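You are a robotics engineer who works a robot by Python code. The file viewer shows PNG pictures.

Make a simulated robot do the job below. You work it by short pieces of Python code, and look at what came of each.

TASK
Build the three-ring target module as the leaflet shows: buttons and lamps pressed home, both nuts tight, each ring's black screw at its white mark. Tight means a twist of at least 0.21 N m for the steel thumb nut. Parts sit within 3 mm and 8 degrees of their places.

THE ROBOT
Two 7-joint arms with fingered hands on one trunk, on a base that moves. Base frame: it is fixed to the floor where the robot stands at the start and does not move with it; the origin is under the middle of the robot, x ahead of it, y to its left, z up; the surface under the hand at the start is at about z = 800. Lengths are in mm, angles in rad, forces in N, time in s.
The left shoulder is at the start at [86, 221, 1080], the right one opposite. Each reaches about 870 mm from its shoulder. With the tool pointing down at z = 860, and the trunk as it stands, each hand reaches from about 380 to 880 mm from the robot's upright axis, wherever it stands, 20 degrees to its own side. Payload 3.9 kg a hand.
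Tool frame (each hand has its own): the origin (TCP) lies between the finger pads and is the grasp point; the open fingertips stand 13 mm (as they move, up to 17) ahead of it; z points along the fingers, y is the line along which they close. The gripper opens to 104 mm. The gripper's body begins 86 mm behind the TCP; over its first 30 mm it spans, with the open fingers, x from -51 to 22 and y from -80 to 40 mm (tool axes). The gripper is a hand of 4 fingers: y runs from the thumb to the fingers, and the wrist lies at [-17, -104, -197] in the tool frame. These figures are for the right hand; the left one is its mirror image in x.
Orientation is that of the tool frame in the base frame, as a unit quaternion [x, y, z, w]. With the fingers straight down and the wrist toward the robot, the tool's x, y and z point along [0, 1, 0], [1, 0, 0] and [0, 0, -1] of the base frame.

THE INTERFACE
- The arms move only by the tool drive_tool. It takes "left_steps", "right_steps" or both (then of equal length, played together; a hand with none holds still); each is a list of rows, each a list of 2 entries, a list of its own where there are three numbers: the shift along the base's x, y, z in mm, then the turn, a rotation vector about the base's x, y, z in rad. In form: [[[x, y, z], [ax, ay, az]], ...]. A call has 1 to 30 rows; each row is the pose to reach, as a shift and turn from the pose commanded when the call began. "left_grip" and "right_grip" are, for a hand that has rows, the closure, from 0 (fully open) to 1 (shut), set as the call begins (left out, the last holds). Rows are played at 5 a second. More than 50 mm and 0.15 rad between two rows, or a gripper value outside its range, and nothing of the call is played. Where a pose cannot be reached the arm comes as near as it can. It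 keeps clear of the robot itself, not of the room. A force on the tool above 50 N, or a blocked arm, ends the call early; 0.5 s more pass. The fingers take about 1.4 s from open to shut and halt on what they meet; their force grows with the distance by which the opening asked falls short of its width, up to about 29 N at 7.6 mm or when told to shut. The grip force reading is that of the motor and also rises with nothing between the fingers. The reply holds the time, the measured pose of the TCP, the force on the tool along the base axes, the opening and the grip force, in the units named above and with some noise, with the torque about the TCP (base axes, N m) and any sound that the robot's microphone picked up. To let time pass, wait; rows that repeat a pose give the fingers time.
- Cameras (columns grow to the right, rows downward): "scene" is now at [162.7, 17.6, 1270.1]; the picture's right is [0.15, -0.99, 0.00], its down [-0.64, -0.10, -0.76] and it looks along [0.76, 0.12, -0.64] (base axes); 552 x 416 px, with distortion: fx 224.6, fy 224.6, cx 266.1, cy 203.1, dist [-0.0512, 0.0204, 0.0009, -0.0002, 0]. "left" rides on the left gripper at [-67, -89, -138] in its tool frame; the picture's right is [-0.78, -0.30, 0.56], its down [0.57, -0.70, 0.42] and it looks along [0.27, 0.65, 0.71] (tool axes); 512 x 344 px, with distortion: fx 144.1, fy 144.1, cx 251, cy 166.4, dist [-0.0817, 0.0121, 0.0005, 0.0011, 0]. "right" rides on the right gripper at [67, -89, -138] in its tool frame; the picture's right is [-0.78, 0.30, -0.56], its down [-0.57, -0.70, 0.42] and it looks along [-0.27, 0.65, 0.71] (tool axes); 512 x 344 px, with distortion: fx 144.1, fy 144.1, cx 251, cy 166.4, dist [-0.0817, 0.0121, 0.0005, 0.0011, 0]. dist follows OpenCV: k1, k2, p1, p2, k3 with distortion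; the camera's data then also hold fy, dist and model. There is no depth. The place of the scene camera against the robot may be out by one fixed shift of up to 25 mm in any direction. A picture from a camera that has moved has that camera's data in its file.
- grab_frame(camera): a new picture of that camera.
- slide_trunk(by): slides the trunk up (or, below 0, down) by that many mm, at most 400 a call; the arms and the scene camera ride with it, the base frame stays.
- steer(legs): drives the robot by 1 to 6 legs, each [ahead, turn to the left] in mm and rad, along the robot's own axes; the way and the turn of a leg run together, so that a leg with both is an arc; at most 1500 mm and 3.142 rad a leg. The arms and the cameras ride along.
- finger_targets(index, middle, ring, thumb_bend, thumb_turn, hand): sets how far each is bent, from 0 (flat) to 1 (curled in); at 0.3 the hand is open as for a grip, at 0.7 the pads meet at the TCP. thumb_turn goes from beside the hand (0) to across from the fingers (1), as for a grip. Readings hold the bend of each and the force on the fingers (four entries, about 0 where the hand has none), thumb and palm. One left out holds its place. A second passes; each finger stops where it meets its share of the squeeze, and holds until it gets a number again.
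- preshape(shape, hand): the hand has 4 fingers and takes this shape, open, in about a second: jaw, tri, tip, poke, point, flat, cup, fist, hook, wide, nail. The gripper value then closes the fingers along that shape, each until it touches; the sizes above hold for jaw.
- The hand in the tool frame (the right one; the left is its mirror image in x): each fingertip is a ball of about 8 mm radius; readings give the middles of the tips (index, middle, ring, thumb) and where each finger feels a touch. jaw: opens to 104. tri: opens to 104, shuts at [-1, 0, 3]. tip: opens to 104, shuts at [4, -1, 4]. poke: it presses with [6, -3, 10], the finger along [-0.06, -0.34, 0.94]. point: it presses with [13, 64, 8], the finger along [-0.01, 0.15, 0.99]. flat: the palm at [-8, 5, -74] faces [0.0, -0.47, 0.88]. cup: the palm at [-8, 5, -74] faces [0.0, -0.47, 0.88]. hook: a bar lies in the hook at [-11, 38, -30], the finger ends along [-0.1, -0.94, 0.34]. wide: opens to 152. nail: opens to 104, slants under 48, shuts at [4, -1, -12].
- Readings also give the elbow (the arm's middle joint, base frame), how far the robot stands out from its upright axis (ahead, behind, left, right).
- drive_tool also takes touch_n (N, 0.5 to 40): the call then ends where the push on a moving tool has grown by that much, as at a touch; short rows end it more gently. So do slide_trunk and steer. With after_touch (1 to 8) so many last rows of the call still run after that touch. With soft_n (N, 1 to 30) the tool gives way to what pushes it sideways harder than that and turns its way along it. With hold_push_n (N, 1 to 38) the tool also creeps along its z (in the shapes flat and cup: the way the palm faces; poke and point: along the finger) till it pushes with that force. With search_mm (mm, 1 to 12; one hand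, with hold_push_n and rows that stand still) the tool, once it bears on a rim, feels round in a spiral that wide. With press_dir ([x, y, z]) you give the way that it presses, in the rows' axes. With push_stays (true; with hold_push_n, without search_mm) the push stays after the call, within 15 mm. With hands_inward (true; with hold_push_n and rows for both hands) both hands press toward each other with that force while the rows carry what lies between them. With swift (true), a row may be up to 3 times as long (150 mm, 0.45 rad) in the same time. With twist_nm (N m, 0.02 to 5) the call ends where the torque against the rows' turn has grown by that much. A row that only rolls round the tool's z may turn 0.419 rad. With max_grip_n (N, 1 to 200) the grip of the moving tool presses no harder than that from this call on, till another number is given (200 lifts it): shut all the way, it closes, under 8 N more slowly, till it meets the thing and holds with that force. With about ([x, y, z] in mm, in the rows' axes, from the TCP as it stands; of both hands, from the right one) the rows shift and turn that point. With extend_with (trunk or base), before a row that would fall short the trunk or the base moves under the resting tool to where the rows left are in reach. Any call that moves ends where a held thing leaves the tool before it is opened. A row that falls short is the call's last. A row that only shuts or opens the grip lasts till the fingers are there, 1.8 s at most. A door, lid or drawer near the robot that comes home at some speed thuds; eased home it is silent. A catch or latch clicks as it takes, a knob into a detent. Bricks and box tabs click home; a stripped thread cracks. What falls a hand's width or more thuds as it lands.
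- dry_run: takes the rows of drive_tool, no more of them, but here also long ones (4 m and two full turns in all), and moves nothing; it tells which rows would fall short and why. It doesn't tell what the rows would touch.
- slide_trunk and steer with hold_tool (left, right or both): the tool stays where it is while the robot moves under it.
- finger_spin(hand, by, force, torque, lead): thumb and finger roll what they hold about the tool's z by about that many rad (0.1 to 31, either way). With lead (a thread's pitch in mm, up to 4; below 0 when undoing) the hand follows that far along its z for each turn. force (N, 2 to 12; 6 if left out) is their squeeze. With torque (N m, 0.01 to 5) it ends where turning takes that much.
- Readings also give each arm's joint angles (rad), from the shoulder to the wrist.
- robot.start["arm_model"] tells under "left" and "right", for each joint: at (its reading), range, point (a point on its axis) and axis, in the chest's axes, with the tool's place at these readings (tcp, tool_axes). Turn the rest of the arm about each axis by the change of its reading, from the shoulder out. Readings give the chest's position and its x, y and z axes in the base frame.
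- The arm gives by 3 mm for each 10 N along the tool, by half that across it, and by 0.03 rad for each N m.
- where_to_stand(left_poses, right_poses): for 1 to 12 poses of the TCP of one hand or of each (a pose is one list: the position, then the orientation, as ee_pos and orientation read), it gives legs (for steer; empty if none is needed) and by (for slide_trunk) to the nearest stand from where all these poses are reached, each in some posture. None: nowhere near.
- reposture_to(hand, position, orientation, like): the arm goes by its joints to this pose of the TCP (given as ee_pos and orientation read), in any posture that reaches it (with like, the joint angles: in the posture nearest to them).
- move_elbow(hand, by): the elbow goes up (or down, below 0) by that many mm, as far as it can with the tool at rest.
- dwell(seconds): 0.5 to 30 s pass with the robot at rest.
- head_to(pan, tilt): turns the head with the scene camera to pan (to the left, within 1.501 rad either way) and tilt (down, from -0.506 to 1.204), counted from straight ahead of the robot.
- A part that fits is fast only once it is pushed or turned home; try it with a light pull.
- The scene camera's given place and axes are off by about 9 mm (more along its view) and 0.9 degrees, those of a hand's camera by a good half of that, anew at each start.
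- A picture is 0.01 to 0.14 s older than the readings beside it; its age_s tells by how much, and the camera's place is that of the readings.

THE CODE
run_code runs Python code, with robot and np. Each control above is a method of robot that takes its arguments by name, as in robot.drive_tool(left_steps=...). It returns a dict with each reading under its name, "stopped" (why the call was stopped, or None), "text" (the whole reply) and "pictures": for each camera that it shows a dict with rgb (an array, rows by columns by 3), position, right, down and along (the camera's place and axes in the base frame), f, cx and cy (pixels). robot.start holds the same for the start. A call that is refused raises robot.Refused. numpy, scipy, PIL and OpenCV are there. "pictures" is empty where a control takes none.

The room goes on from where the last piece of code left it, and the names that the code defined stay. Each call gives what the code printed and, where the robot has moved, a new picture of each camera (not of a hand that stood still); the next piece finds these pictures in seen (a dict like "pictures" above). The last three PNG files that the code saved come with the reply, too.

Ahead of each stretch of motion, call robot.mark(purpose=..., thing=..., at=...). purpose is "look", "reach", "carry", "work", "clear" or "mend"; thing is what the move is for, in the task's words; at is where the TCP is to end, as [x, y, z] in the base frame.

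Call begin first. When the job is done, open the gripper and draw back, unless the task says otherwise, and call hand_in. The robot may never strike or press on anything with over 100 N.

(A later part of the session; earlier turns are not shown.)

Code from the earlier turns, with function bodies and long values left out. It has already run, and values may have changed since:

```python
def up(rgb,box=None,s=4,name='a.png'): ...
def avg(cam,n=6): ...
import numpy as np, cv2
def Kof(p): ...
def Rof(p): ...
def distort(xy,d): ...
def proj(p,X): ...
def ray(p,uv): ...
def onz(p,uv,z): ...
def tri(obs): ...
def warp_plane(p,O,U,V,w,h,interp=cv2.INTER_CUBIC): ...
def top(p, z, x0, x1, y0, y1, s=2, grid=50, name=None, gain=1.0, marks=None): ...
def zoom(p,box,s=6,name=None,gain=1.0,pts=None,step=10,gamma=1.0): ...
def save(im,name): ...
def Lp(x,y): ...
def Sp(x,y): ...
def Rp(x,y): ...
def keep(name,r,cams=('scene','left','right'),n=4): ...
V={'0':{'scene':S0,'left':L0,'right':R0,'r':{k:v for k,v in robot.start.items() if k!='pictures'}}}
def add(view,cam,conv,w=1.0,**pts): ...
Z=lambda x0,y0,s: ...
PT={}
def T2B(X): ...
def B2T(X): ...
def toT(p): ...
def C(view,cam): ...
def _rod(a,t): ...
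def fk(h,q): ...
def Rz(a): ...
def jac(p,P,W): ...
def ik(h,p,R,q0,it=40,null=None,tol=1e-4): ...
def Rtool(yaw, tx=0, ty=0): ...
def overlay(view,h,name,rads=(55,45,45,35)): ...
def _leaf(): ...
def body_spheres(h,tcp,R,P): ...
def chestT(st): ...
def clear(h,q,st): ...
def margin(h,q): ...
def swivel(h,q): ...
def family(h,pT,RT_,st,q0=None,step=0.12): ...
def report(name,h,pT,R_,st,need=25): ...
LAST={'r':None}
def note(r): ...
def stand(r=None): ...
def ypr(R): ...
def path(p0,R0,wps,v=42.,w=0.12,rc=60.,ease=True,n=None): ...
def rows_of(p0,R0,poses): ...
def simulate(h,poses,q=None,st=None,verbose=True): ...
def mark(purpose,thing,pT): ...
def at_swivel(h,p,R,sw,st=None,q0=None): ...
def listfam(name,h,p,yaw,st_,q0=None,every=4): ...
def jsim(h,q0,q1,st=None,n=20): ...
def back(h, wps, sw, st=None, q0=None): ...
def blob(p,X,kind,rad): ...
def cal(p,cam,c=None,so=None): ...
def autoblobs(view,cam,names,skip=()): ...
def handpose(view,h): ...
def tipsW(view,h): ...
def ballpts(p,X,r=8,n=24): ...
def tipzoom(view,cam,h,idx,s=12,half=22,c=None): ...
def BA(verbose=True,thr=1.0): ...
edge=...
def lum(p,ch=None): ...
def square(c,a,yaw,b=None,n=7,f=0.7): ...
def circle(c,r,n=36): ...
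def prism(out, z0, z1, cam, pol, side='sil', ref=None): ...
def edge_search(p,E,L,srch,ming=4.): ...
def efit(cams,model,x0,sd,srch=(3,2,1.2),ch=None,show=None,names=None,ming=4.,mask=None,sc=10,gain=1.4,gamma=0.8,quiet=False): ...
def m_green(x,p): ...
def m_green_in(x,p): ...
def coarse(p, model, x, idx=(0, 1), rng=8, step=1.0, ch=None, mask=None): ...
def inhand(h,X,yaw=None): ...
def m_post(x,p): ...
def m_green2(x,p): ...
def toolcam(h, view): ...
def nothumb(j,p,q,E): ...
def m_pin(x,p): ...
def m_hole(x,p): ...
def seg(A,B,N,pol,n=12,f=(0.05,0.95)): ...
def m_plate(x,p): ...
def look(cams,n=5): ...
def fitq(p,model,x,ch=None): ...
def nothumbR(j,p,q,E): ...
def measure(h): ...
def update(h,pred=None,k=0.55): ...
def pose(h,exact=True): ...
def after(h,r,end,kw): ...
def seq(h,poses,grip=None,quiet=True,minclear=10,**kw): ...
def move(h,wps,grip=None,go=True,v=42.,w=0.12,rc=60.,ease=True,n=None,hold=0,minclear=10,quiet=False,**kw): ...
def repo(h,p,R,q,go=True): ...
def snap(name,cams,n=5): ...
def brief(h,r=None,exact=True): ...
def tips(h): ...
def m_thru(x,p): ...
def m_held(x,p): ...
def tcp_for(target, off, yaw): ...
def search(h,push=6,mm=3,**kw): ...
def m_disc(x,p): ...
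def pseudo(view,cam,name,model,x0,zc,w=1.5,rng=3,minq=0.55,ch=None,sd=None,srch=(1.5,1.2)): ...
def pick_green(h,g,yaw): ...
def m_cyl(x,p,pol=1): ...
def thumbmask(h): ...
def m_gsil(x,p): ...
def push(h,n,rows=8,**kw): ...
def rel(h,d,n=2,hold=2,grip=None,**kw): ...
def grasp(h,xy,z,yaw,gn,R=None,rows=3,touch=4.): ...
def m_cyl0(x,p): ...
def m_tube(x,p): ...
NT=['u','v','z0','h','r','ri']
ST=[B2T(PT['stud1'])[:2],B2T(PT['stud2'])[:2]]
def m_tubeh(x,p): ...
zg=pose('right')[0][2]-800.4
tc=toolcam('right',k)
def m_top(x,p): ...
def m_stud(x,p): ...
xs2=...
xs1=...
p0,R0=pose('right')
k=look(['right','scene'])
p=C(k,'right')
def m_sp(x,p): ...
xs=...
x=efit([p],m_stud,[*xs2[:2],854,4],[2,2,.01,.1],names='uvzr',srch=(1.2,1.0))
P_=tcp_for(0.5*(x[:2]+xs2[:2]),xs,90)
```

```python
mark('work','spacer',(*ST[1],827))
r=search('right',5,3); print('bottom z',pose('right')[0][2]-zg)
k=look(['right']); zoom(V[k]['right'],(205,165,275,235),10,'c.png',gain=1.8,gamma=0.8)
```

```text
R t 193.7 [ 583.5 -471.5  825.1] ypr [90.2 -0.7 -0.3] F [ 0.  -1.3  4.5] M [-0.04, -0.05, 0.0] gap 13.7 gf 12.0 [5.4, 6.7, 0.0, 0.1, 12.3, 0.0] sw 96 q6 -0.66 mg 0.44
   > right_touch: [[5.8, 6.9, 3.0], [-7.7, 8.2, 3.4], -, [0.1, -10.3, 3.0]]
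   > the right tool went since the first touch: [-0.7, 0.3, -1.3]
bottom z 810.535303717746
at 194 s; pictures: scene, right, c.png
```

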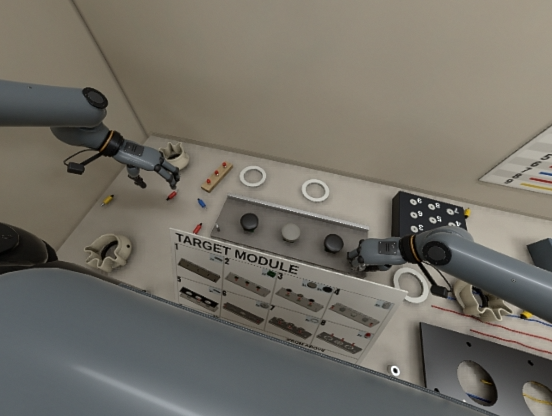

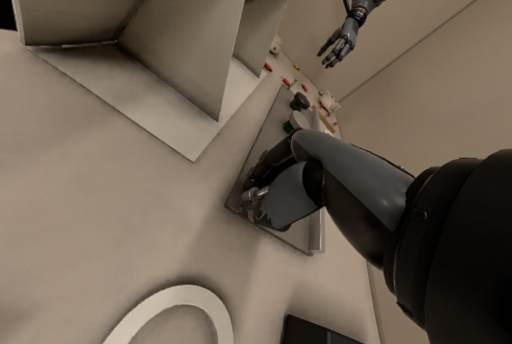

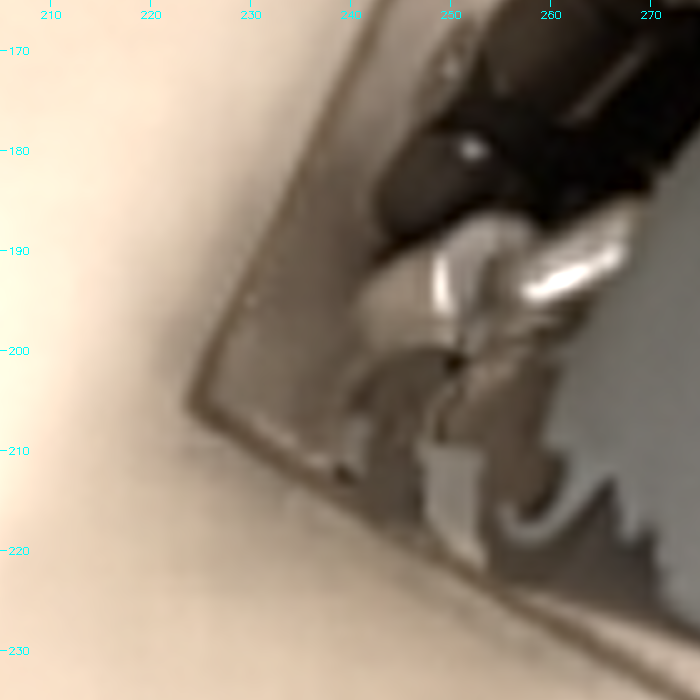

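```python
p0,R0=pose('right'); S1=np.array([364.5,-560])
qst1=at_swivel('right',(*ST[0],915),Rtool(110),100,q0=np.array([1.33, -0.02, -1.72, 1.21, 1.9, -0.6, -0.83])); print(np.round(qst1,2))
for yaw in (75,90,105):
    o=simulate('right',path(p0,R0,[((p0[0],p0[1],885),R0),((520,-570,885),Rtool(90)),((*S1,865),Rtool(yaw)),((*S1,816),Rtool(yaw))],rc=30)); print(np.round([x[4] for x in o],2).tolist())
    o=simulate('right',path((*S1,816),Rtool(yaw),[((*S1,865),Rtool(yaw)),((520,-570,900),Rtool(yaw)),((640,-500,925),Rtool(100))],rc=30),o[-1][0])
    jsim('right',o[-1][0],qst1)
    o=simulate('right',path((640,-500,925),Rtool(100),[((650,-250,925),Rtool(110)),((*ST[0],915),Rtool(110)),((*ST[0],826),Rtool(110))],rc=30),o[-1][0])
```

```text
[ 1.4  0.1 -1.6  1.5  1.7 -0.6 -0.5]
sim right 11 rows: ik err 0.1 min clear leaf/wall/table [ 19. 290.  83.] swivel [ 96.  99. 104. 112. 119. 126. 134. 143. 143. 134. 131. 131.] margin 0.00 q end [-0.82, 1.57, -0.44, 2.4, 1.31, -0.26, -1.05]
[0.39, 0.3, 0.25, 0.23, 0.2, 0.12, 0.03, 0.0, 0.01, 0.07, 0.11]
sim right 11 rows: ik err 57.8 min clear leaf/wall/table [ 21. 252. 102.] swivel [136. 148. 147. 149. 153. 157. 157. 151. 146. 144. 143. 143.] margin 0.00 q end [-1.15, 2.57, 0.38, 1.91, 0.13, 0.6, 0.76]
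joint path: min clear [ 64.  23. 112.] tcp [[618.0, -511.0, 955.0], [753.0, -743.0, 1071.0], [784.0, -791.0, 1004.0], [850.0, -514.0, 912.0], [749.0, -152.0, 934.0]]
sim right 15 rows: ik err 422.6 min clear leaf/wall/table [ 32. 255. 227.] swivel [141. 135. 130. 128. 126. 123. 124. 125. 125.] margin 0.00 q end [-1.15, 2.57, 0.97, 2.51, 1.55, -0.08, -0.35]
sim right 11 rows: ik err 0.0 min clear leaf/wall/table [ 11. 290.  83.] swivel [ 96.  99. 104. 112. 119. 125. 131. 138. 141. 138. 136. 136.] margin 0.00 q end [-0.34, 1.7, -0.85, 2.41, 1.58, -0.32, -1.35]
[0.39, 0.3, 0.25, 0.23, 0.21, 0.13, 0.05, 0.0, 0.0, 0.07, 0.11]
sim right 10 rows: ik err 0.1 min clear leaf/wall/table [ 12. 215. 103.] swivel [139. 140. 132. 123. 113. 103.  93.  85.  81.  79.  79.] margin 0.00 q end [0.38, 1.16, -0.64, 2.01, 1.71, -1.19, -1.13]
joint path: min clear [ 64. 171. 173.] tcp [[640.0, -500.0, 925.0], [667.0, -381.0, 925.0], [667.0, -262.0, 934.0], [642.0, -160.0, 938.0], [609.0, -85.0, 930.0]]
sim right 15 rows: ik err 0.0 min clear leaf/wall/table [-14. 191.  93.] swivel [77. 69. 63. 59. 55. 52. 50. 50. 50.] margin 0.35 q end [0.83, -0.05, -1.27, 1.22, 1.18, -0.95, -0.73]
sim right 11 rows: ik err 0.0 min clear leaf/wall/table [  8. 290.  83.] swivel [ 96.  99. 104. 112. 118. 123. 128. 133. 136. 135. 134. 134.] margin 0.01 q end [0.09, 1.7, -1.23, 2.4, 1.64, -0.46, -1.54]
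[0.39, 0.3, 0.25, 0.23, 0.21, 0.15, 0.08, 0.02, 0.01, 0.08, 0.11]
sim right 10 rows: ik err 0.0 min clear leaf/wall/table [  8. 215. 103.] swivel [135. 134. 128. 122. 116. 110. 104.  98.  95.  93.  93.] margin 0.00 q end [0.62, 1.31, -0.94, 2.02, 1.87, -1.02, -1.18]
joint path: min clear [ 64. 170. 171.] tcp [[640.0, -500.0, 925.0], [668.0, -394.0, 920.0], [672.0, -284.0, 923.0], [654.0, -183.0, 926.0], [619.0, -98.0, 923.0]]
sim right 15 rows: ik err 0.0 min clear leaf/wall/table [ 19. 191.  92.] swivel [91. 83. 77. 73. 69. 66. 64. 63. 63.] margin 0.39 q end [0.96, -0.01, -1.4, 1.23, 1.33, -0.84, -0.68]
at 194 s; pictures: none, as the robot has not moved
```

```python
st=stand(); st_=(*st[:3],st[3]+60); print(st_)
for yaw in (45,70): listfam('sp1','right',(*S1,816),yaw,st_,np.array([-0.6,1.2,-0.2,2.2,1.0,-0.7,-0.5]),6)
listfam('stud1','right',(*ST[0],826),105,st_,qst1,6)
pz=p0+[0,0,60]
for yaw in (45,60,75):
    o=simulate('right',path(pz,R0,[((520,-580,885),Rtool(75)),((*S1,870),Rtool(yaw)),((*S1,816),Rtool(yaw))],rc=30),None,st_); print(np.round([x[4] for x in o],2).tolist())
    o=simulate('right',path((*S1,816),Rtool(yaw),[((*S1,865),Rtool(yaw)),((520,-580,900),Rtool(75)),((640,-500,925),Rtool(95))],rc=30),o[-1][0],st_)
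```

```text
(np.float64(209.23012040143712), np.float64(-291.98220273982474), np.float64(-0.023481776934763887), np.float64(1355.5))
sp1 right chest 1355.5
   sw   24 [-0.87, -0.39, 0.3, 2.21, 0.72, -1.38, -1.67] [ 51. 494.  83.]
   sw   39 [-0.97, -0.17, 0.16, 2.21, 0.82, -1.23, -1.53] [ 51. 494.  83.]
   sw   54 [-1.02, 0.07, 0.05, 2.22, 0.9, -1.05, -1.39] [ 51. 494.  83.]
   sw   69 [-1.05, 0.31, -0.05, 2.22, 0.95, -0.86, -1.25] [ 51. 494.  83.]
   sw   84 [-1.05, 0.55, -0.14, 2.23, 0.97, -0.66, -1.09] [ 51. 494.  83.]
   sw   97 [-1.03, 0.76, -0.25, 2.22, 0.92, -0.48, -0.91] [ 51. 494.  83.]
   sw  108 [-0.99, 0.93, -0.35, 2.21, 0.8, -0.33, -0.68] [ 51. 494.  82.]
   sw  115 [-0.95, 1.04, -0.44, 2.19, 0.61, -0.22, -0.44] [ 51. 494.  82.]
   sw  119 [-0.92, 1.1, -0.51, 2.15, 0.39, -0.15, -0.19] [ 51. 494.  82.]
   sw  121 [-0.9, 1.13, -0.55, 2.12, 0.2, -0.1, 0.03] [ 51. 494.  82.]
   sw  122 [-0.88, 1.13, -0.54, 1.96, -0.71, 0.07, 0.95] [ 51. 494.  82.]
   sw  122 [-0.87, 1.14, -0.56, 1.98, -0.58, 0.04, 0.83] [ 51. 494.  82.]
   sw  123 [-0.88, 1.15, -0.59, 2.04, -0.21, -0.02, 0.45] [ 51. 494.  82.]
   sw  123 [-0.87, 1.15, -0.58, 2.02, -0.33, -0.0, 0.58] [ 51. 494.  82.]
sp1 right chest 1355.5
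   sw   33 [-0.84, -0.07, 0.17, 2.17, 0.82, -1.49, -1.76] [ 30. 509.  83.]
   sw   48 [-0.9, 0.17, 0.07, 2.18, 0.94, -1.31, -1.63] [ 30. 509.  83.]
   sw   64 [-0.92, 0.41, -0.03, 2.19, 1.05, -1.12, -1.52] [ 30. 509.  83.]
   sw   79 [-0.92, 0.66, -0.13, 2.19, 1.14, -0.92, -1.41] [ 30. 509.  83.]
   sw   95 [-0.9, 0.9, -0.24, 2.2, 1.2, -0.72, -1.31] [ 30. 509.  83.]
   sw  109 [-0.83, 1.12, -0.38, 2.21, 1.24, -0.51, -1.2] [ 30. 509.  83.]
   sw  122 [-0.71, 1.3, -0.56, 2.22, 1.23, -0.33, -1.08] [ 30. 509.  83.]
   sw  131 [-0.57, 1.42, -0.76, 2.22, 1.13, -0.19, -0.92] [ 30. 509.  83.]
   sw  136 [-0.46, 1.47, -0.93, 2.21, 0.95, -0.1, -0.71] [ 30. 509.  82.]
   sw  136 [-0.43, 1.48, -0.97, 2.2, 0.87, -0.08, -0.64] [ 30. 509.  82.]
   sw  137 [-0.38, 1.48, -1.08, 2.09, 0.16, 0.05, 0.05] [ 30. 509.  82.]
   sw  138 [-0.39, 1.49, -1.04, 2.18, 0.67, -0.03, -0.44] [ 30. 509.  82.]
   sw  138 [-0.38, 1.49, -1.07, 2.16, 0.55, -0.01, -0.32] [ 30. 509.  82.]
stud1 right chest 1355.5
   sw   33 [0.67, -0.18, -1.18, 0.99, 1.02, -0.9, -0.83] [ -0. 258.  93.]
   sw   53 [0.82, -0.11, -1.37, 1.02, 1.23, -0.77, -0.75] [ 26. 258.  93.]
   sw   73 [0.97, -0.09, -1.57, 1.04, 1.44, -0.63, -0.69] [ 53. 258.  92.]
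   sw   92 [1.13, -0.1, -1.74, 1.04, 1.68, -0.5, -0.69] [ 69. 258.  92.]
   sw  109 [1.25, -0.14, -1.89, 1.02, 1.95, -0.41, -0.76] [ 69. 258.  93.]
   sw  123 [1.35, -0.19, -1.99, 0.98, 2.24, -0.36, -0.9] [ 69. 258.  93.]
   sw  134 [1.41, -0.25, -2.07, 0.92, 2.53, -0.35, -1.07] [ 69. 258.  93.]
   sw  144 [1.47, -0.31, -2.16, 0.85, 2.81, -0.36, -1.24] [ 69. 258.  93.]
sim right 11 rows: ik err 0.1 min clear leaf/wall/table [ 42. 304.  82.] swivel [ 99. 106. 114. 122. 128. 125. 121. 119. 120. 119. 119. 119.] margin 0.12 q end [-0.92, 1.11, -0.53, 2.15, 0.34, -0.13, -0.13]
[0.41, 0.36, 0.34, 0.29, 0.21, 0.21, 0.21, 0.15, 0.12, 0.2, 0.24]
sim right 11 rows: ik err 0.0 min clear leaf/wall/table [ 42. 224. 102.] swivel [120. 119. 120. 125. 133. 132. 126. 121. 116. 114. 112. 112.] margin 0.14 q end [1.0, 1.3, -1.53, 1.92, 2.04, -0.67, -1.27]
sim right 10 rows: ik err 0.0 min clear leaf/wall/table [ 29. 305.  82.] swivel [ 99. 107. 115. 123. 130. 131. 130. 130. 130. 130. 130.] margin 0.18 q end [-0.69, 1.35, -0.74, 2.16, 0.55, -0.08, -0.32]
[0.41, 0.36, 0.33, 0.28, 0.2, 0.18, 0.19, 0.23, 0.31, 0.35]
sim right 11 rows: ik err 0.1 min clear leaf/wall/table [ 31. 224. 101.] swivel [130. 130. 130. 133. 135. 130. 124. 119. 115. 112. 111. 111.] margin 0.17 q end [0.97, 1.3, -1.49, 1.93, 2.02, -0.69, -1.26]
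sim right 10 rows: ik err 0.1 min clear leaf/wall/table [ 18. 305.  83.] swivel [ 99. 107. 115. 122. 128. 135. 141. 142. 141. 141. 141.] margin 0.13 q end [-0.2, 1.54, -1.21, 2.21, 0.93, -0.05, -0.69]
[0.41, 0.36, 0.33, 0.29, 0.22, 0.16, 0.13, 0.19, 0.27, 0.31]
sim right 11 rows: ik err 0.1 min clear leaf/wall/table [ 21. 224. 101.] swivel [141. 141. 141. 137. 132. 127. 121. 115. 110. 107. 106. 106.] margin 0.13 q end [0.83, 1.29, -1.33, 1.93, 1.94, -0.75, -1.22]
at 194 s; pictures: none, as the robot has not moved
```

```python
mark('clear','spacer',(585,-472,886))
r=rel('right',(0.8,0,2.5),n=1,hold=2,grip=0.62)
def trunk(by,**kw):
    r=note(robot.slide_trunk(by=by,**kw))
    for h in ('left','right'): update(h); brief(h)
    print(stand()); return r
r=trunk(60)
p0,R0=pose('right'); qc=np.array(LAST['r']['right_joint angles'])
qs=at_swivel('right',(*S1,870),Rtool(50),72,q0=np.array([-1.0, 0.35, -0.05, 2.22, 0.95, -0.86, -1.25])); print(np.round(qs,2))
jsim('right',qc,qs)
o=simulate('right',path(p0,R0,[((540,-600,900),Rtool(70))])); jsim('right',o[-1][0],qs)
o=simulate('right',path((*S1,870),Rtool(50),[((*S1,816),Rtool(50))]),qs)
o=simulate('right',path((*S1,816),Rtool(50),[((*S1,865),Rtool(50)),((520,-600,900),Rtool(65)),((640,-540,925),Rtool(90))],rc=30),o[-1][0])
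qst1=at_swivel('right',(*ST[0],915),Rtool(108),92,q0=qst1); print(np.round(qst1,2)); jsim('right',o[-1][0],qst1)
```

```text
R t 194.8 [ 584.8 -470.9  826.2] ypr [90.3 -0.6 -0.2] F [-0.2 -0.7 -0.3] M [-0.02, 0.04, 0.01] gap 33.5 gf 0.0 [0.1, 0.0, 0.0, 0.0, 0.1, 0.0] sw 96 q6 -0.66 mg 0.44
L t 196.1 [630.1 132.8 988.2] ypr [-70.1   0.2   0. ] F [ 0.6 -0.7  0.4] M [0.01, -0.0, -0.03] gap 70.3 gf 0.1 [0.0, 0.1, 0.0, 0.1, 0.0, 0.0] sw 128 q6 -0.80 mg 0.34
R t 196.1 [ 584.8 -470.5  885.6] ypr [90.2 -0.6 -0.2] F [-0.5 -0.7  0.2] M [0.01, -0.02, 0.0] gap 40.5 gf 0.0 [0.0, 0.0, 0.0, 0.1, 0.0, 0.0] sw 96 q6 -0.66 mg 0.43
(np.float64(209.63861177294126), np.float64(-290.42235184970525), np.float64(-0.023481776934763887), np.float64(1353.3))
[-1.1  0.4  0.   2.4  1.  -0.9 -1.2]
joint path: min clear [  0. 290. 113.] tcp [[583.0, -469.0, 885.0], [531.0, -395.0, 880.0], [503.0, -366.0, 890.0], [485.0, -394.0, 890.0], [438.0, -476.0, 876.0]]
sim right 5 rows: ik err 0.1 min clear leaf/wall/table [101. 300. 153.] swivel [ 99. 107. 115. 120. 123. 123.] margin 0.35 q end [0.25, 1.66, -1.04, 2.16, 1.94, -0.39, -1.16]
joint path: min clear [-12. 334. 109.] tcp [[540.0, -600.0, 900.0], [491.0, -492.0, 878.0], [466.0, -427.0, 883.0], [456.0, -424.0, 888.0], [427.0, -485.0, 878.0]]
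sim right 3 rows: ik err 0.0 min clear leaf/wall/table [ 36. 496.  83.] swivel [71. 71. 71. 71.] margin 0.05 q end [-1.03, 0.38, -0.05, 2.22, 1.0, -0.88, -1.28]
sim right 11 rows: ik err 0.0 min clear leaf/wall/table [ 41. 233. 102.] swivel [71. 68. 62. 58. 55. 53. 51. 49. 48. 47. 47. 47.] margin 0.08 q end [0.03, 0.69, -0.2, 1.89, 1.29, -1.49, -1.21]
[ 1.3  0.1 -1.6  1.4  1.6 -0.6 -0.5]
joint path: min clear [ 60. 175. 180.] tcp [[640.0, -540.0, 925.0], [676.0, -372.0, 935.0], [667.0, -224.0, 956.0], [627.0, -116.0, 961.0], [591.0, -60.0, 941.0]]
at 196 s; pictures: scene, right, left
```

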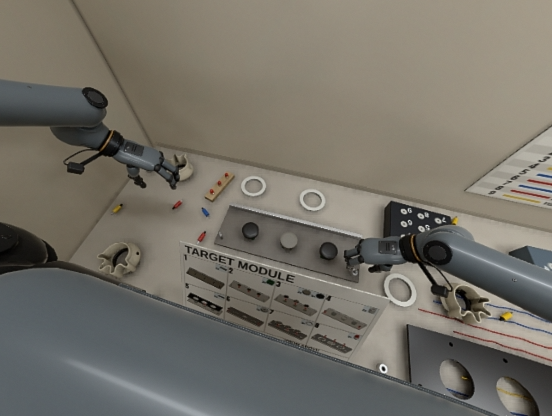

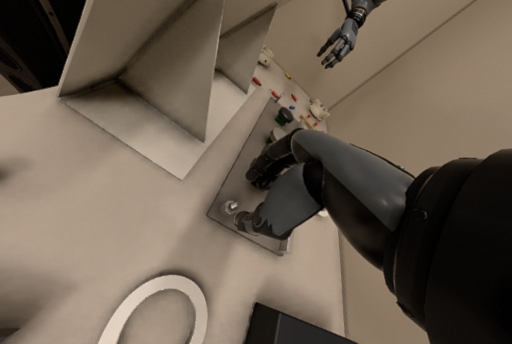

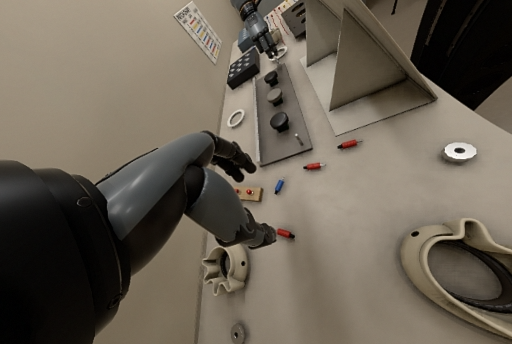

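```python
def elbow_for(h,sw):
    qc=np.array(LAST['r'][h+'_joint angles']); p0,R0=pose(h); q=at_swivel(h,p0,R0,sw,q0=qc)
    return q,fk(h,q)[2][3][2]-fk(h,qc)[2][3][2]
for sw in (55,65,75):
    q,dz=elbow_for('right',sw); print(sw,round(dz),np.round(q,2),np.round(clear('right',q,stand())))
    for yaw in (50,):
        o=simulate('right',path(p0,R0,[((520,-590,885),Rtool(70)),((*S1,862),Rtool(yaw)),((*S1,816),Rtool(yaw))],rc=30),q); print(np.round([x[4] for x in o],2).tolist())
```

```text
55 -125 [-0.1  0.8 -0.5  2.   1.2 -1.2 -1.1] [ 93. 289. 151.]
sim right 10 rows: ik err 0.0 min clear leaf/wall/table [ 39. 304.  83.] swivel [58. 63. 68. 73. 76. 80. 85. 91. 92. 92. 92.] margin 0.07 q end [-1.02, 0.72, -0.19, 2.23, 1.02, -0.6, -1.07]
[0.44, 0.4, 0.37, 0.33, 0.26, 0.2, 0.14, 0.07, 0.1, 0.13]
65 -98 [ 0.   0.9 -0.6  2.   1.3 -1.1 -1. ] [ 93. 289. 151.]
sim right 10 rows: ik err 0.1 min clear leaf/wall/table [ 39. 304.  83.] swivel [ 68.  74.  81.  87.  92.  96. 101. 105. 106. 106. 106.] margin 0.09 q end [-0.98, 0.94, -0.31, 2.22, 0.96, -0.4, -0.87]
[0.43, 0.39, 0.36, 0.33, 0.25, 0.19, 0.15, 0.09, 0.13, 0.17]
75 -71 [ 0.1  1.1 -0.7  2.1  1.4 -1.  -1. ] [ 93. 289. 151.]
sim right 10 rows: ik err 0.0 min clear leaf/wall/table [ 39. 304.  82.] swivel [ 77.  85.  94. 102. 109. 114. 115. 116. 117. 117. 117.] margin 0.13 q end [-0.93, 1.1, -0.45, 2.21, 0.77, -0.24, -0.6]
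[0.43, 0.38, 0.35, 0.32, 0.24, 0.19, 0.17, 0.13, 0.19, 0.23]
at 196 s; pictures: none, as the robot has not moved
```

```python
mark('reach','spacer',(*S1,816))
def elbow(h,by):
    r=note(robot.move_elbow(hand=h,by=float(by))); update(h,pose(h)); brief(h); print(np.round(r[h+'_joint angles'],2)); return r
r=elbow('right',-125)
r=move('right',[((520,-590,885),Rtool(70)),((*S1,865),Rtool(48)),((*S1,850),Rtool(48))],rc=30)
k=look(['right','scene']); p=C(k,'right')
x=coarse(p,m_tubeh,[*S1,800.4,20.3,10,4.3],rng=4)
x=efit([p],m_tubeh,x,[3,3,.01,.01,.01,.5],names=NT,srch=(1.5,1.2),ming=3)
zoom(V[k]['right'],(200,150,290,240),8,'b.png',gain=1.5,gamma=0.8,pts=proj(p,m_tube([*x[:4],9.8,x[5]],p)[:,:3]))
```

```text
R t 197.5 [ 584.3 -470.8  886.2] ypr [90.2 -0.6 -0.2] F [-0.2 -0.2 -0.1] M [0.02, 0.0, -0.01] gap 40.5 gf 0.1 [0.0, 0.0, 0.0, 0.0, 0.0, 0.1] sw 57 q6 -1.18 mg 0.47
[-0.   0.8 -0.5  2.   1.2 -1.2 -1.1]
sim right 9 rows: ik err 0.1 min clear leaf/wall/table [ 37. 305. 117.] swivel [59. 65. 71. 75. 79. 82. 88. 93. 94. 94.] margin 0.03 q end [-1.1, 0.76, -0.15, 2.34, 0.97, -0.58, -0.96]
R t 199.8 [ 365.1 -559.9  849.9] ypr [47.9  0.   0. ] F [-0.4 -0.3  0.3] M [0.01, 0.01, -0.02] gap 40.5 gf 0.1 [0.0, 0.0, 0.0, 0.0, 0.0, 0.1] sw 93 q6 -0.60 mg 0.05
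fit u=363.4(0.2), v=-563.0(0.2), z0=800.4(0.0), h=20.3(0.0), r=10.0(0.0), ri=4.3(0.2) | n,mad [(16, 0.18)]
at 200 s; pictures: scene, right, b.png
```

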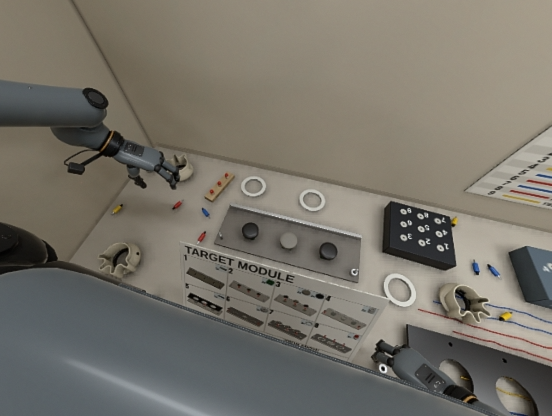

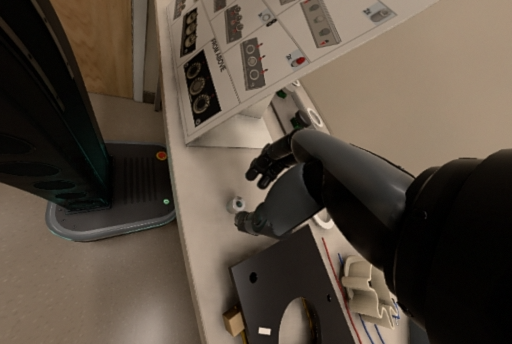

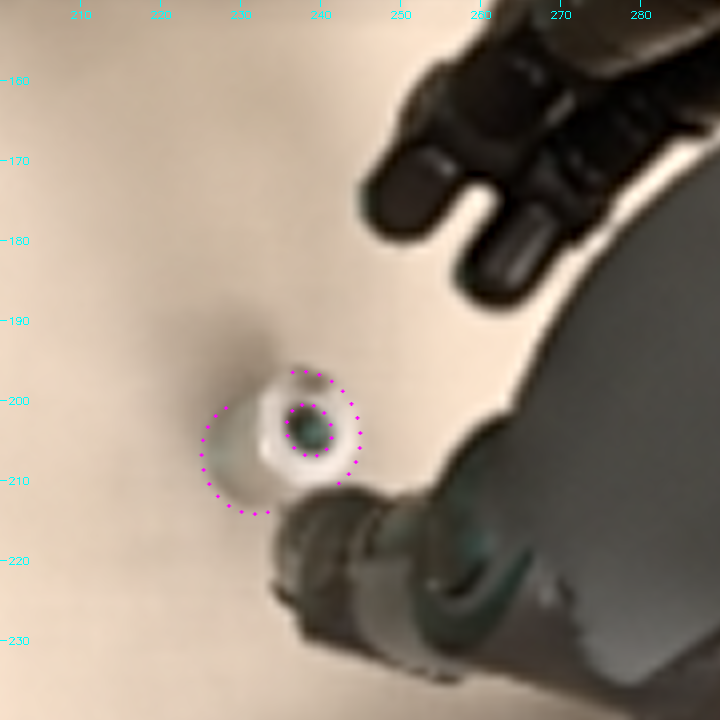

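```python
kleaf=k
r=grasp('right',tcp_for(x,(0,-1),48),815.6,48,12)
zg=pose('right')[0][2]-800.4
mark('carry','spacer',(*ST[0],827))
p0,R0=pose('right')
r=move('right',[((p0[0],p0[1],862),R0),((520,-600,900),Rtool(65)),((640,-540,925),Rtool(90))],rc=30)
qst1=at_swivel('right',(*tcp_for(xs1,(0,-1.4),108),908),Rtool(108),92,q0=qst1)
repo('right',(*tcp_for(xs1,(0,-1.4),108),908),Rtool(108),qst1,go=False)
p=C(kleaf,'right')
TL,TR,BL=B2T(PT['leafTL']),B2T(PT['leafTR']),B2T(PT['leafBL'])
U=(TR-TL)/np.linalg.norm(TR-TL);W=BL-TL;W-=U*(W@U);W/=np.linalg.norm(W)
save(np.clip(warp_plane(p,TL+U*200+W*20,U/5,W/5,1150,1450).astype(float)*1.5,0,255).astype(np.uint8),'c.png')
```

```text
R t 201.7 [ 362.7 -562.5  815.1] ypr [47.9  0.   0. ] F [-0.4 -0.1 -0.3] M [0.02, 0.03, 0.03] gap 40.5 gf 0.1 [0.1, 0.0, 0.0, 0.0, 0.0, 0.0] sw 94 q6 -0.56 mg 0.12
R t 204.0 [ 362.7 -562.5  814.9] ypr [47.9 -0.   0. ] F [ 0.  -0.2 -0.6] M [0.02, 0.01, 0.01] gap 15.3 gf 12.0 [5.5, 4.8, 0.0, 0.1, 9.7, 0.0] sw 94 q6 -0.56 mg 0.12
   > right_touch: [[6.1, 10.7, 3.4], [-8.0, 9.3, 3.3], -, [0.1, -7.4, 2.2]]
tips [[7.8, 15.3, 4.0], [-11.5, 13.1, 2.4], [-30.0, -7.5, -60.4], [0.1, -13.6, 1.6]]
sim right 11 rows: ik err 0.0 min clear leaf/wall/table [ 44. 233. 101.] swivel [94. 91. 85. 81. 78. 76. 73. 70. 67. 65. 64. 64.] margin 0.06 q end [0.1, 0.93, -0.38, 1.91, 1.48, -1.27, -1.16]
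R t 206.7 [ 639.3 -539.9  925.3] ypr [90.1 -0.  -0.1] F [0.2 0.  0. ] M [0.0, 0.0, 0.02] gap 14.8 gf 12.4 [5.6, 5.0, 0.0, 0.0, 9.7, 0.1] sw 64 q6 -1.28 mg 0.60
   > right_touch: [[5.8, 9.9, 3.0], [-8.1, 7.9, 3.3], -, [0.8, -7.5, 2.0]]
joint path: min clear [ 60. 182. 163.] tcp [[638.0, -540.0, 925.0], [667.0, -392.0, 921.0], [663.0, -251.0, 932.0], [631.0, -141.0, 937.0], [596.0, -73.0, 925.0]]
at 207 s; pictures: scene, right, c.png
```

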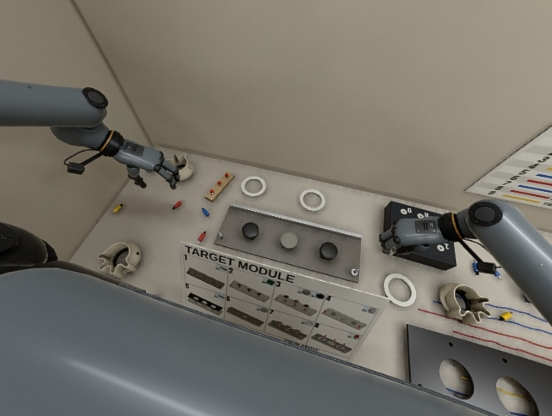

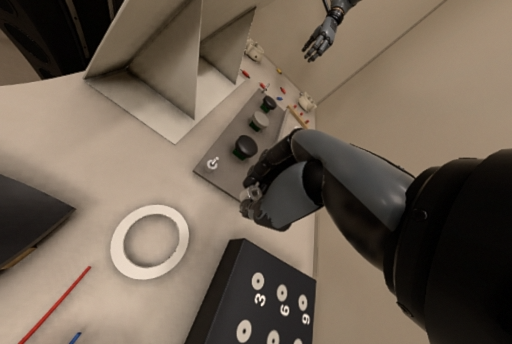

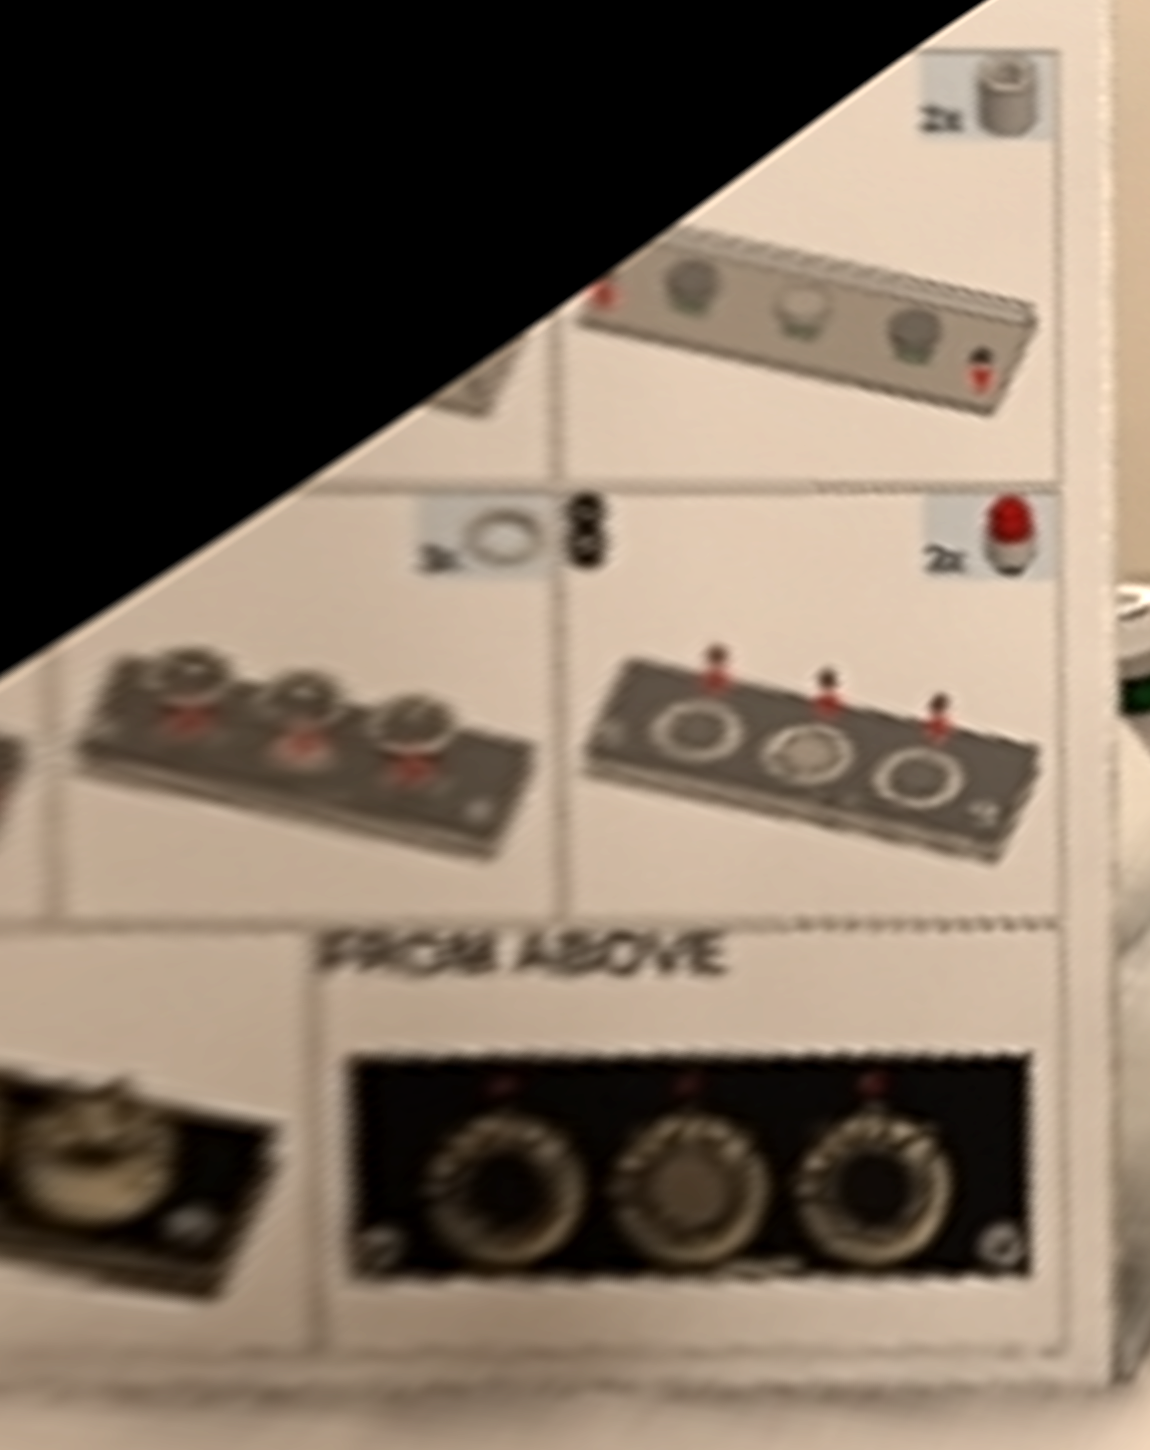

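```python
r=repo('right',(*tcp_for(xs1,(0,-1.4),108),908),Rtool(108),qst1)
k=look(['right','scene','left']); p=C(k,'right')
xs=efit([toolcam('right',k)],m_sp,[0.3,-1.4,-zg,20.3,9.8,4.2],[3,3,.01,.01,.1,.1],names=NT,srch=(2,1.5,1.2),ming=3,show='a.png')
x=coarse(p,m_stud,[*xs1[:2],854,4],rng=3)
x=efit([p],m_stud,x,[2,2,.01,.1],names='uvzr',srch=(1.2,1.0))
zoom(V[k]['right'],(205,165,275,235),10,'c.png',gain=1.8,gamma=0.8,pts=proj(p,m_stud(x,p)[:,:3]))
```

```text
joint path: min clear [ 60. 182. 163.] tcp [[638.0, -540.0, 925.0], [667.0, -392.0, 921.0], [663.0, -251.0, 932.0], [631.0, -141.0, 937.0], [596.0, -73.0, 925.0]]
R t 209.3 [587.1 -48.9 908.2] ypr [108.    0.1   0. ] F [-0.4  0.6 -0.5] M [-0.04, -0.02, -0.03] gap 12.9 gf 12.2 [5.3, 4.8, 0.0, 0.0, 8.9, 0.0] sw 88 q6 -0.63 mg 0.46
   > right_touch: [[5.9, 9.9, 2.9], [-8.3, 9.1, 3.0], -, [1.3, -8.0, 3.0]]
fit u=0.5(0.3), v=-0.3(0.2), z0=-14.5(0.0), h=20.3(0.0), r=9.8(0.1), ri=3.7(0.2) | n,mad [(24, 0.2)]
fit u=588.0(0.2), v=-47.7(0.3), z=854.0(0.0), r=4.0(0.1) | n,mad [(20, 0.09)]
at 209 s; pictures: scene, right, a.png, c.png
```

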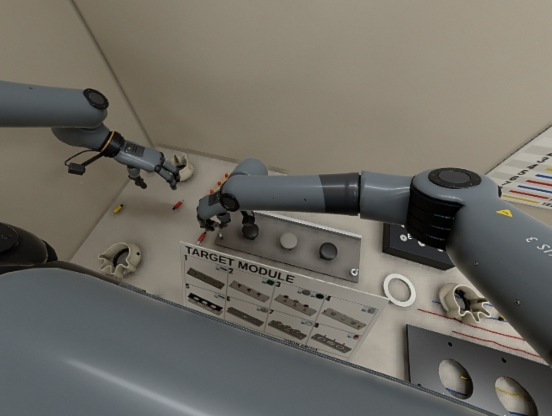

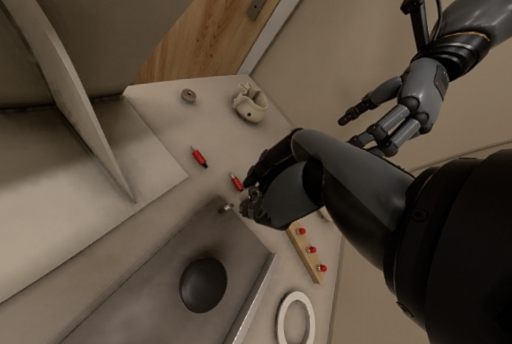

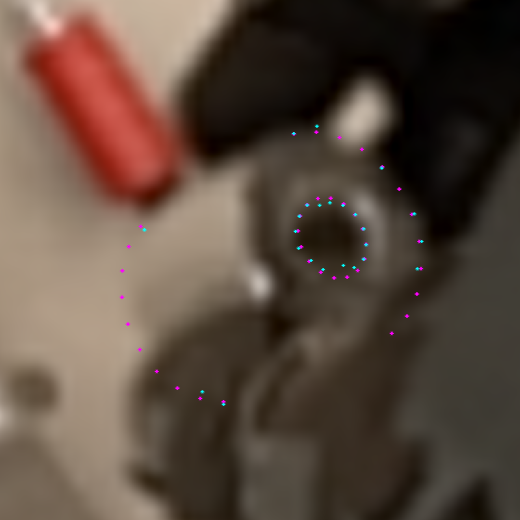

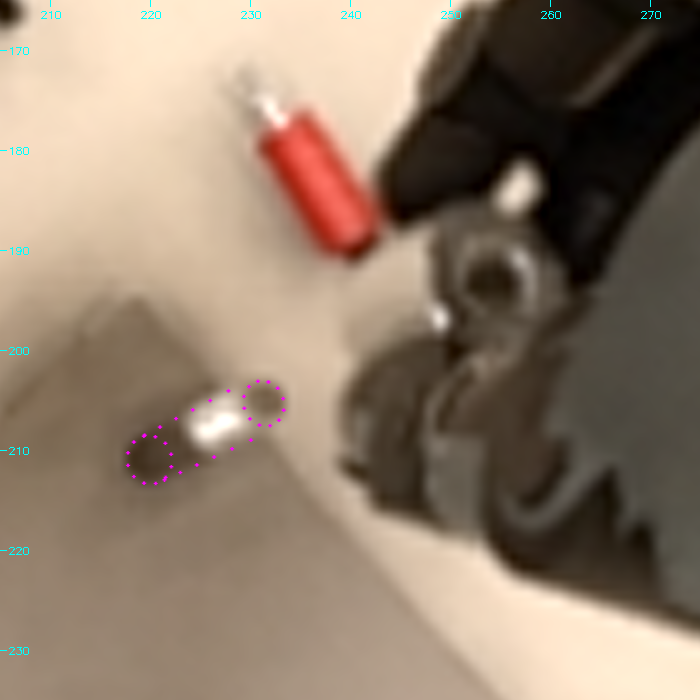

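```python
P_=tcp_for((588.3,-48.0),xs,108); print(P_)
r=seq('right',[((*P_,z),Rtool(108)) for z in (903,898,893,888,883,878,874,871,869.5,868,866.5,865,863.5,862,859,855,851,847,843,839,835,832,830,828.5,827,826,825,824,823)],touch_n=6.0)
print('bottom z',pose('right')[0][2]-zg)
```

```text
[588.1 -48.5]
R t 215.6 [588.4 -48.6 826.9] ypr [108.    0.1   0. ] F [-1.4 -2.   0.8] M [0.02, 0.01, -0.03] gap 12.1 gf 12.2 [6.0, 4.4, 0.0, 0.1, 9.6, 0.0] sw 80 q6 -0.62 mg 0.30
   > right_touch: [[5.3, 9.0, 4.2], [-7.7, 7.5, 3.8], -, [1.1, -8.5, 3.0]]
   > stopped in row 29 (right hand): the force on the tool changed by as much as was asked; the commanded pose now lies on the row's line, as far along as the tool got
bottom z 812.3974156171173
at 216 s; pictures: scene, right
```

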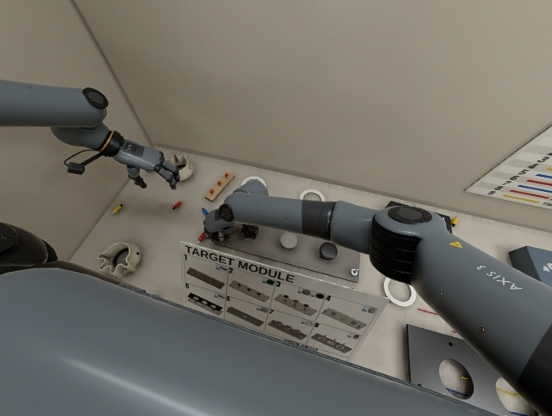

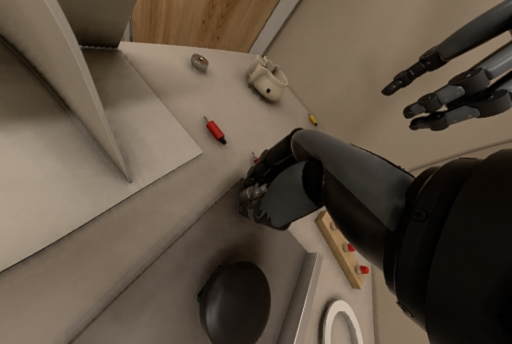

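```python
def cov_pt(x,a,b):  # a: along the width from the front edge, b: along the length from the middle (to the left)
    return np.array(x[:2])+Rz(np.radians(x[2]))[:2,:2]@np.array([a,b])
def m_cover(x,p):
    u,v,yaw,zt,th,W,L,rh,ah=x[:9]; R2=Rz(np.radians(yaw))[:2,:2]
    P,N=square((0,0),W,0,L,n=15,f=0.9); P=P+[W/2,0]
    out=[prism((P@R2.T+[u,v],N@R2.T),zt-th,zt,p,1)]
    for b in (125,0,-125):
        P,N=circle(cov_pt(x,ah,b),rh,28); d=p['position'][:2]-P; near=(d*N).sum(1)>0
        out.append(np.column_stack([P,np.where(near,zt,zt-th),N,np.zeros(len(P)),np.full(len(P),-1),np.ones(len(P))]))
    return np.vstack(out)
NCV=['u','v','yaw','zt','th','W','L','rh','ah']
x0=[332,-860,0.5,820,6,150,462,37,61]
vs=[('0','scene'),('1','scene'),('2','scene'),('3','right'),('4','scene'),(kleaf,'right'),('4','right'),('32','left'),('1','left')]
cv=efit([C(*k) for k in vs],m_cover,x0,[5,5,2,4,3,5,5,3,4],srch=(4,3,2,1.5),names=NCV,show='a.png',ming=6)
save(np.vstack([top(C('4','scene'),cv[3],310,500,-1000,-600,3.5,50,gain=1.6),top(C(kleaf,'right'),cv[3],310,500,-1000,-600,3.5,50,gain=1.6)]),'b.png')
zoom(V[kleaf]['right'],(200,210,400,344),7,'c.png',gain=1.8,gamma=0.8)
```

```text
fit u=332.3(0.3), v=-858.5(0.3), yaw=0.2(0.1), zt=824.4(0.3), th=15.2(0.5), W=151.2(0.4), L=459.2(0.6), rh=38.9(0.3), ah=58.6(0.4) | n,mad [(60, 0.44), (119, 0.22), (121, 0.18), (41, 0.49), (62, 0.19), (31, 0.75), (5, 0.73), (88, 0.29), (17, 0.34)]
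Traceback (most recent call last):
  File "code80", line 15, in <module>
    cv=efit([C(*k) for k in vs],m_cover,x0,[5,5,2,4,3,5,5,3,4],srch=(4,3,2,1.5),names=NCV,show='a.png',ming=6)
cv2.error: OpenCV(4.12.0) :-1: error: (-5:Bad argument) in function 'circle'
> Overload resolution failed:
>  - Can't parse 'center'. Sequence item with index 1 has a wrong type
>  - Can't parse 'center'. Sequence item with index 1 has a wrong type
at 216 s; pictures: none, as the robot has not moved
```

```python
edge=edge.replace("uv=uv[np.isfinite(uv[:,0])];","uv=uv[np.isfinite(uv[:,0])];uv=uv[(uv[:,0]>0)&(uv[:,0]<p['rgb'].shape[1])&(uv[:,1]>0)&(uv[:,1]<p['rgb'].shape[0])];uv=uv if len(uv) else np.array([[50.,50]]);")
open('edge.py','w').write(edge); exec(edge)
vs=[('0','scene'),('1','scene'),('3','right'),('4','scene'),(kleaf,'right'),('32','left')]
cv=efit([C(*k) for k in vs],m_cover,[332,-859,0.2,824,8,151,460,39,59],[5,5,2,4,5,5,5,3,4],srch=(3,2,1.5),names=NCV,show='a.png',ming=6,gain=1.8,gamma=0.7)
save(np.vstack([top(C('4','scene'),cv[3],310,500,-1000,-600,3.5,50,gain=1.6),top(C(kleaf,'right'),cv[3],310,500,-1000,-600,3.5,50,gain=1.6)]),'b.png')
save(np.vstack([zoom(V[kleaf]['right'],(200,210,400,344),7,gain=1.8,gamma=0.8),zoom(V['32']['left'],(180,50,320,115),10,gain=1.8,gamma=0.8)]),'c.png')
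```

```text
fit u=332.3(0.3), v=-859.4(0.4), yaw=0.2(0.1), zt=824.3(0.3), th=15.9(0.6), W=151.4(0.4), L=459.9(0.6), rh=39.6(0.3), ah=58.3(0.4) | n,mad [(56, 0.38), (119, 0.23), (41, 0.52), (63, 0.21), (30, 0.56), (84, 0.26)]
at 216 s; pictures: a.png, b.png, c.png
```

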